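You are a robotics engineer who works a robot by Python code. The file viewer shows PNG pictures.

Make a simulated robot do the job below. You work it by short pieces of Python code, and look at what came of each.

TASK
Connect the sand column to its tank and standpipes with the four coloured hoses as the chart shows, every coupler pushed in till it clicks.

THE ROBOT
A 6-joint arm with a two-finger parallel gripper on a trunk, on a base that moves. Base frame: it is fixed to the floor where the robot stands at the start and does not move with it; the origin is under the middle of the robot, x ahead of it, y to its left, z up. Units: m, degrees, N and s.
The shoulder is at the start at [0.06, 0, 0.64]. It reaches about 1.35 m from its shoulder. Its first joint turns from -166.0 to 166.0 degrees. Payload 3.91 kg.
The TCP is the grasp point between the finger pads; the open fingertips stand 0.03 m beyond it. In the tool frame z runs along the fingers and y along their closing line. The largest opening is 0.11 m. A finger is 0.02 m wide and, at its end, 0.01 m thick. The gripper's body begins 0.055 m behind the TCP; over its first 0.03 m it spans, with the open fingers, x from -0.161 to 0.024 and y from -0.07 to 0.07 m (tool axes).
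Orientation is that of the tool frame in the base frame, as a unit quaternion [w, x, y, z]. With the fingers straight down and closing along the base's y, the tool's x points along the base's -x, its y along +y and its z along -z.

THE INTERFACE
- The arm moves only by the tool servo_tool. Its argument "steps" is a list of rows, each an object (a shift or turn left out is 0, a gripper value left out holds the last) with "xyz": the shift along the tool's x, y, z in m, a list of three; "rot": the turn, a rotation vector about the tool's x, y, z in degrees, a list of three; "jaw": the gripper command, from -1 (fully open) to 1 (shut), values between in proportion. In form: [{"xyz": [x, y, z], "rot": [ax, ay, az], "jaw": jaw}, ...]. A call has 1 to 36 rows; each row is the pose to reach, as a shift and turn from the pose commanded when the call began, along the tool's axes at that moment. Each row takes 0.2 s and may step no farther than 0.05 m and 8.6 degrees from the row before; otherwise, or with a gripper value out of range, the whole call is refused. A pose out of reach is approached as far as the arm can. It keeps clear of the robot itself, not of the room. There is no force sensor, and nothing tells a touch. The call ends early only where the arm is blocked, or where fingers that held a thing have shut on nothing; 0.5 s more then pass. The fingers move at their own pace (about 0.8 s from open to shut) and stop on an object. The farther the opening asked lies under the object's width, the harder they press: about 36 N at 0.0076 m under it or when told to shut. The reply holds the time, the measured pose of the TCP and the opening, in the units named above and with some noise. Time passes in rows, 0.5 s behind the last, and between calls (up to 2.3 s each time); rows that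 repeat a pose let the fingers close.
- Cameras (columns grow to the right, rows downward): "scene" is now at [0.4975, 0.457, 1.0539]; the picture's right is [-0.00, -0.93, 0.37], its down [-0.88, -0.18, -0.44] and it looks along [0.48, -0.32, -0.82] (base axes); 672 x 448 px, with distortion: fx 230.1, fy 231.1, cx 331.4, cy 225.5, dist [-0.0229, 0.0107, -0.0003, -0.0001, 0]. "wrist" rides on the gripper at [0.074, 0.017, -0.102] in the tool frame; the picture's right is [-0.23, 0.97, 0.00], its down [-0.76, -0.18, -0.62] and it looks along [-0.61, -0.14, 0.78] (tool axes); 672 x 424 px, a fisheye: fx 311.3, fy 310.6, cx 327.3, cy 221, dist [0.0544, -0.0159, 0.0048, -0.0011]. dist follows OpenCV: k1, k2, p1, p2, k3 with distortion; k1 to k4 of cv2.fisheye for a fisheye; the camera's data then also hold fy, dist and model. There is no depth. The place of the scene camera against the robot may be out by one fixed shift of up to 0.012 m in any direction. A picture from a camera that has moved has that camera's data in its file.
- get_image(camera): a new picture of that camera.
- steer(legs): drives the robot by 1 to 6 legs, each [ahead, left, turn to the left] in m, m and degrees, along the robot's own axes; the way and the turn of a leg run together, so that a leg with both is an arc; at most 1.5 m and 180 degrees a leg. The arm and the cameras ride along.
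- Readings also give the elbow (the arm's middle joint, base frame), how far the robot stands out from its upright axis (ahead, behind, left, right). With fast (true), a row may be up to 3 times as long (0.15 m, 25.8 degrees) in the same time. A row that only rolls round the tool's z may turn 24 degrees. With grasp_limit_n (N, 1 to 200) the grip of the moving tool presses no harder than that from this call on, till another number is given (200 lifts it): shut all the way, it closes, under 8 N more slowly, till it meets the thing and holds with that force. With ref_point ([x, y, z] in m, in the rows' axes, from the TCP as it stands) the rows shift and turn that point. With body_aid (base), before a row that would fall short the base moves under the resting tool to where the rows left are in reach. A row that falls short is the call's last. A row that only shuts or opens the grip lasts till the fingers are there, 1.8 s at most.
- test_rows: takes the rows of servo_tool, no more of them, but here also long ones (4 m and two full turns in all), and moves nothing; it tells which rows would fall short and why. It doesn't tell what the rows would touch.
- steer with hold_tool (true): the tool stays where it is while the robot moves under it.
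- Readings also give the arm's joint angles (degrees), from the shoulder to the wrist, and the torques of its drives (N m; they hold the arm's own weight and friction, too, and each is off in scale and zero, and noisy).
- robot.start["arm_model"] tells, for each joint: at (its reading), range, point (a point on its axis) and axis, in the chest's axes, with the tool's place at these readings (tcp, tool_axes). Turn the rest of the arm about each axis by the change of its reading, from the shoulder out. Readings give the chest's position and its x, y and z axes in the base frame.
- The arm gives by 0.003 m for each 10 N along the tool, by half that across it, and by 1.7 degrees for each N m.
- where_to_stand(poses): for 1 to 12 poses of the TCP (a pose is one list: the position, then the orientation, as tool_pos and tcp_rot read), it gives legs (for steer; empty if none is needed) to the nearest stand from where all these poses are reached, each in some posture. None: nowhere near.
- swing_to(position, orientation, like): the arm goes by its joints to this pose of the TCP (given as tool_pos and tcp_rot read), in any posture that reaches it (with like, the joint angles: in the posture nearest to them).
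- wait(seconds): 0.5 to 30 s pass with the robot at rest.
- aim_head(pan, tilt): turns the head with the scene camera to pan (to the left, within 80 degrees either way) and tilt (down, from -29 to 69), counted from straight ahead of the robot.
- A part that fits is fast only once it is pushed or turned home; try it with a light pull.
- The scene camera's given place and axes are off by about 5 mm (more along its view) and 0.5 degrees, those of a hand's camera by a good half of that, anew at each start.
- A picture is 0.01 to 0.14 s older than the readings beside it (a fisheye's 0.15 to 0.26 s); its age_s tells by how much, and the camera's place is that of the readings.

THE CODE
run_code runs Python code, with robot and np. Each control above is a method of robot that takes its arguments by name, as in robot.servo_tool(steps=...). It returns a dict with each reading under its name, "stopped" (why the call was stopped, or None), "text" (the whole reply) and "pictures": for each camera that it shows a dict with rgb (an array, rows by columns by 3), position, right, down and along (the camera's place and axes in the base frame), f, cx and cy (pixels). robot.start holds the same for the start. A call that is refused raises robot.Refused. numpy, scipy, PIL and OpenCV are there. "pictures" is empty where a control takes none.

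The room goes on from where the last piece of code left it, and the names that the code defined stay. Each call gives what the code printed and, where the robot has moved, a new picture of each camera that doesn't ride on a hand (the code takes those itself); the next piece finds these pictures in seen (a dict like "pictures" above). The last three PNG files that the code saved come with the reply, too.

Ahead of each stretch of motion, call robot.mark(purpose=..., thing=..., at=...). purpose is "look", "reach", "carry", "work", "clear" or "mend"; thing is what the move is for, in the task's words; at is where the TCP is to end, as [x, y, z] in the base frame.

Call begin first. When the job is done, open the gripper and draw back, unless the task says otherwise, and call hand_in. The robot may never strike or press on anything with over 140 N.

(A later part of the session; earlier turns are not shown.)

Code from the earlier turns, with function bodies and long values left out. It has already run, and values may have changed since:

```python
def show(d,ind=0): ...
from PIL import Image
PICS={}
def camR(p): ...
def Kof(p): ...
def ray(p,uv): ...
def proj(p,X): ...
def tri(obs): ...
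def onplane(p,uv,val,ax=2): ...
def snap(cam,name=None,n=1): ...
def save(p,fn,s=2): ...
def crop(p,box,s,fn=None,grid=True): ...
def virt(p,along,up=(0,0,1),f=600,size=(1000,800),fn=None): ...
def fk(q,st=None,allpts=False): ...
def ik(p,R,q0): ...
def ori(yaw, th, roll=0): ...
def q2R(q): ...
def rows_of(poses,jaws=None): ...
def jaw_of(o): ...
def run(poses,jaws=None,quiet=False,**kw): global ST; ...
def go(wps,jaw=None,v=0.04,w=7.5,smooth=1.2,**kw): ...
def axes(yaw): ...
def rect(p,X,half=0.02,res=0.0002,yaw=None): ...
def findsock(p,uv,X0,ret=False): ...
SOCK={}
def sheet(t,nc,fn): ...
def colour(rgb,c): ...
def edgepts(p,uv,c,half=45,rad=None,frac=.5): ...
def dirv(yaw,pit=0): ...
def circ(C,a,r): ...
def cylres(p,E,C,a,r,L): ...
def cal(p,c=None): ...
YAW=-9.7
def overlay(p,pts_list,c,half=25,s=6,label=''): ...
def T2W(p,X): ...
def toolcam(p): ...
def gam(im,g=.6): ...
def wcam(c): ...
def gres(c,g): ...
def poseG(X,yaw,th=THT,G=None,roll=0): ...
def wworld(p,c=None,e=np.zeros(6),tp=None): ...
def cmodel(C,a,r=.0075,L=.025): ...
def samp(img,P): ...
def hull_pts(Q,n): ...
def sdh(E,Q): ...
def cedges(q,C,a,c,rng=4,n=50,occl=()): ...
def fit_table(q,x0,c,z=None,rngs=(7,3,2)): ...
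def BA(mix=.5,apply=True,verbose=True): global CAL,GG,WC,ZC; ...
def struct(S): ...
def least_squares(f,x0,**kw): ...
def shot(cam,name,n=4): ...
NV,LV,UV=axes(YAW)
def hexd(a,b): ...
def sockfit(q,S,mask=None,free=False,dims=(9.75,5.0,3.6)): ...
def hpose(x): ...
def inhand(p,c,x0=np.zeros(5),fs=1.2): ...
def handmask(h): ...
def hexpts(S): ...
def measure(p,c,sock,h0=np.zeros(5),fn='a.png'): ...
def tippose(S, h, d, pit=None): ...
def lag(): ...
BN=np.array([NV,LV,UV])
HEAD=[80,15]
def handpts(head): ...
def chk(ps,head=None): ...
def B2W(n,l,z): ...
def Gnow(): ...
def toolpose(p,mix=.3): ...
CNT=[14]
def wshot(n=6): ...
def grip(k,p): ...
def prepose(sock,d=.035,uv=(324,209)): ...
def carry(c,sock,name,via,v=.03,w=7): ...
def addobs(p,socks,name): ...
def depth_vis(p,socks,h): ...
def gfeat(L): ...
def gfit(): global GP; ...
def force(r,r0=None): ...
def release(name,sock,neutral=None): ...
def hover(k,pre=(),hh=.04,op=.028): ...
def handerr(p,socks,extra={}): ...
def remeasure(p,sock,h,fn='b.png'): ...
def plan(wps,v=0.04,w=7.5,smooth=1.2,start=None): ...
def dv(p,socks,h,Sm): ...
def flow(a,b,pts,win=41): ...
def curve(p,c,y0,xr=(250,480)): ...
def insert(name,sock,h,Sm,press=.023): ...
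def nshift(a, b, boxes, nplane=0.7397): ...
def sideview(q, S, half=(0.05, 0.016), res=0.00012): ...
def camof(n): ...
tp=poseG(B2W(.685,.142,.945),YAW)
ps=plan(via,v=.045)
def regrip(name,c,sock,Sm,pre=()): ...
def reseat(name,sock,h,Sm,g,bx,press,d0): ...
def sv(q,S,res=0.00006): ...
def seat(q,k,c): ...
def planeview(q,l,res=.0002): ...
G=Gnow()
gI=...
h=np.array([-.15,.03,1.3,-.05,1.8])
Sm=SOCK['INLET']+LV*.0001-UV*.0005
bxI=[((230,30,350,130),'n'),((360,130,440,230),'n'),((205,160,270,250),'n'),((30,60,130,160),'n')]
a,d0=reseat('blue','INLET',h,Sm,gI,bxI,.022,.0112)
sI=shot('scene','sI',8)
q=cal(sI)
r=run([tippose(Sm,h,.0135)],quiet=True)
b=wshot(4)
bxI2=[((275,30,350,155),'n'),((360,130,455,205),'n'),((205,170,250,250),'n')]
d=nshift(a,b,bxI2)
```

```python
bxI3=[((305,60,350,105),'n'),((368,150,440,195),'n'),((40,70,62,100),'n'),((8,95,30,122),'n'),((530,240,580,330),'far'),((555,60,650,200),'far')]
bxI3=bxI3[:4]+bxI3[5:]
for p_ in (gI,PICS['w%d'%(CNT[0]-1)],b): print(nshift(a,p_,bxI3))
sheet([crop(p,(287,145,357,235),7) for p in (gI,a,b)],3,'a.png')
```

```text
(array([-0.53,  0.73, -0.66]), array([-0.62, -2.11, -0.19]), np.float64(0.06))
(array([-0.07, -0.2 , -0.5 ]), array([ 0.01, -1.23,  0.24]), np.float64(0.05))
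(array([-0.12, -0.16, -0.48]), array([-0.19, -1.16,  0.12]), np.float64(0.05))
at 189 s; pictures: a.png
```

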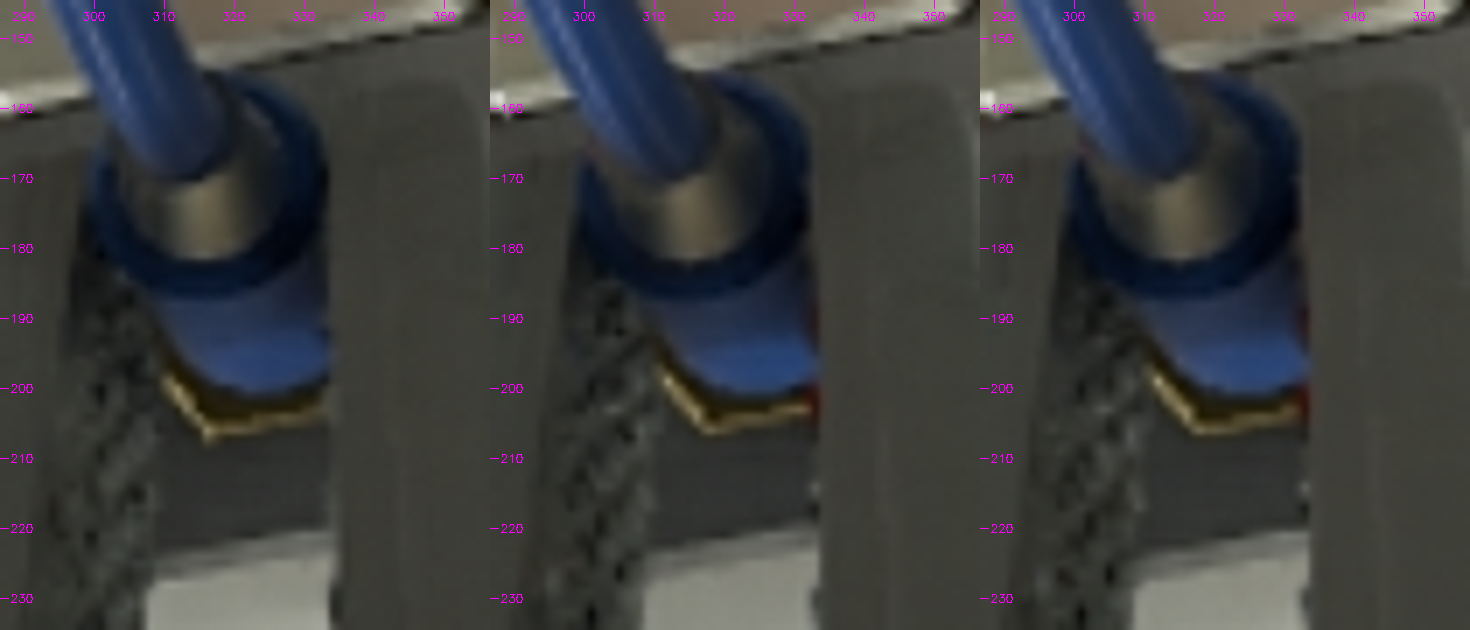

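```python
G=Gnow();tp=poseG(B2W(.42,.47,1.17),YAW)
ps=plan([poseG(G-NV*.045+UV*.05,YAW),tp]);assert chk(ps)>.003
release('blue','INLET')
robot.mark(purpose='clear',thing='sand column',at=tp[0].tolist())
r=run(ps,[None]*3+[-1]*(len(ps)-3));pf=wshot();save(pf,'w.png')
robot.mark(purpose='look',thing='connected hoses and chart',at=tp[0].tolist())
r=robot.aim_head(pan=0,tilt=-18);HEAD[:]=[0,-18];print(r['text']);sZ=shot('scene','sZ',6);save(sZ,'s.png')
```

```text
n 12 qmin [-57.  -8.   0.  75. -39.  65.  50.] qmax [-34.  11.   0.  91. -30.  80.  68.] max step [3. 3. 0. 3. 1. 2. 3.]
  clear {'column': (0.0114, 0, 0)}
t 192.4 pos [0.4729, 0.3961, 1.1929] err mm [-1.4  0.4  0.1] deg [-0.19 -0.09 -0.08] open 0.1103 stop None 
   q [-56.6, -8.0, 0.0, 91.0, -38.6, 79.8, 67.3] tau [-1.0, -15.55, 1.41, -19.87, -0.8, -0.3, -0.59]
time: 194.3
tool_pos: [0.4729, 0.3961, 1.1933]
tcp_rot: [0.357, 0.078, 0.93, -0.03]
opening: 0.1103
joint angles: [-56.6, -8.0, 0.0, 90.9, -38.5, 79.9, 67.2]
joint torques: [-1.73, -14.67, 1.26, -19.62, -1.06, -0.35, -0.65]
elbow: [0.0407, -0.0295, 1.2356]
robot x, y, heading: [-0.0032, 0.0018, -0.1]
stands out: [0.55, 0.305, 0.484, 0.305]
chest position: [0.0606, 0.0012, 0.6393]
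chest axes: [[1.0, 0.0, -0.0018], [0.0, 1.0, -0.0011], [0.0018, 0.0011, 1.0]]
head pan, tilt: [0.1, -17.9]
at 194 s; pictures: scene, w.png, s.png
```

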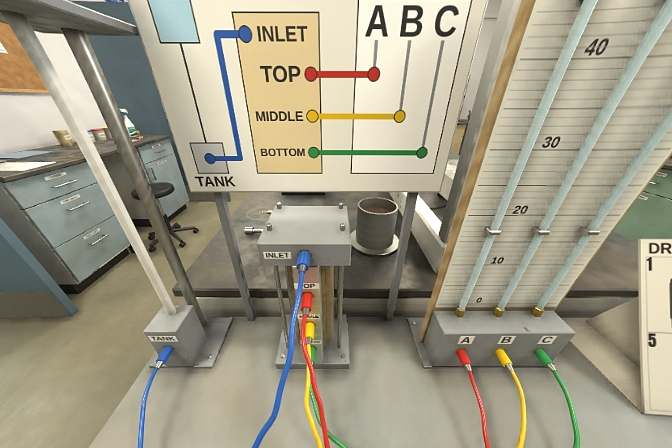

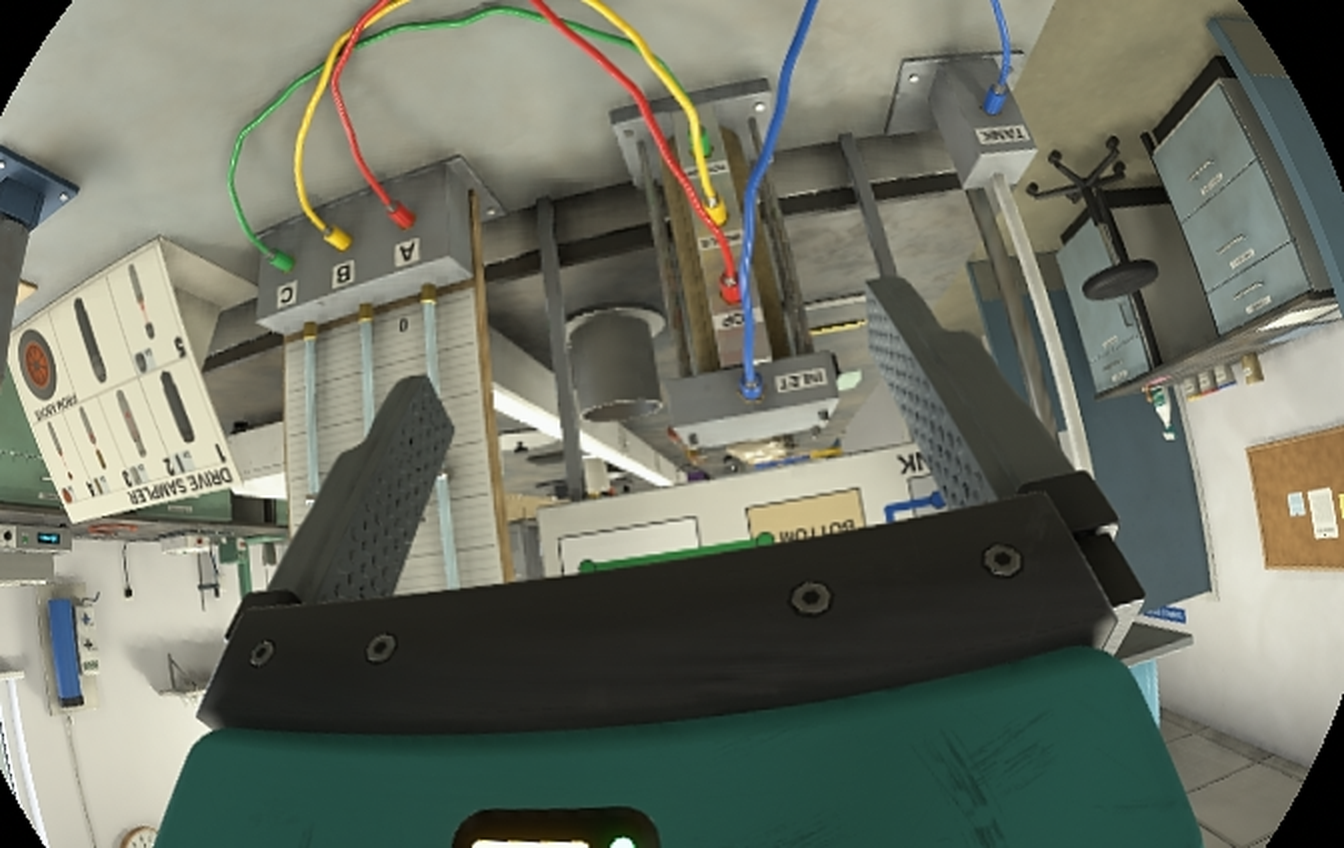

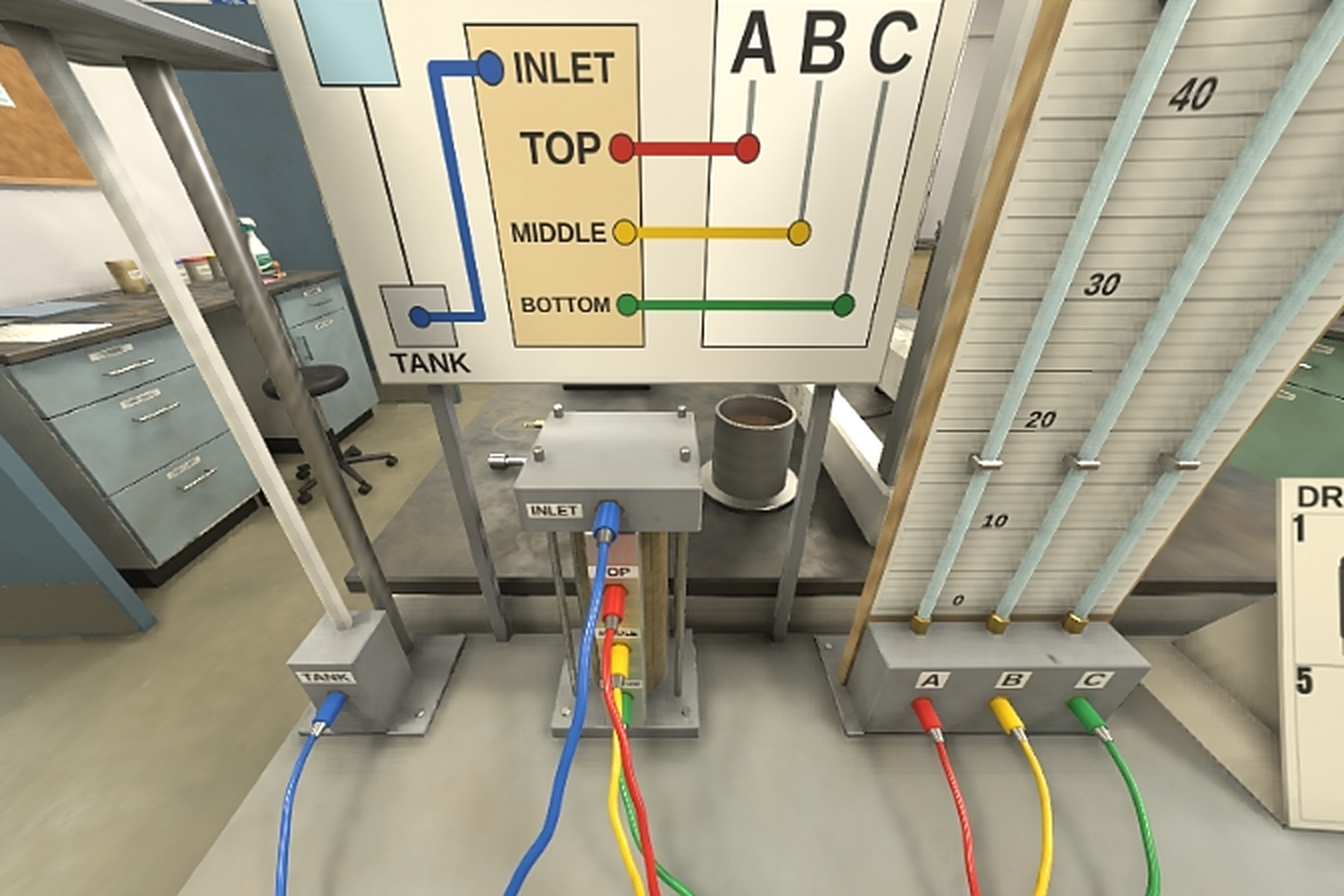

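Request:
hand_in()

```text
Handed in.
```

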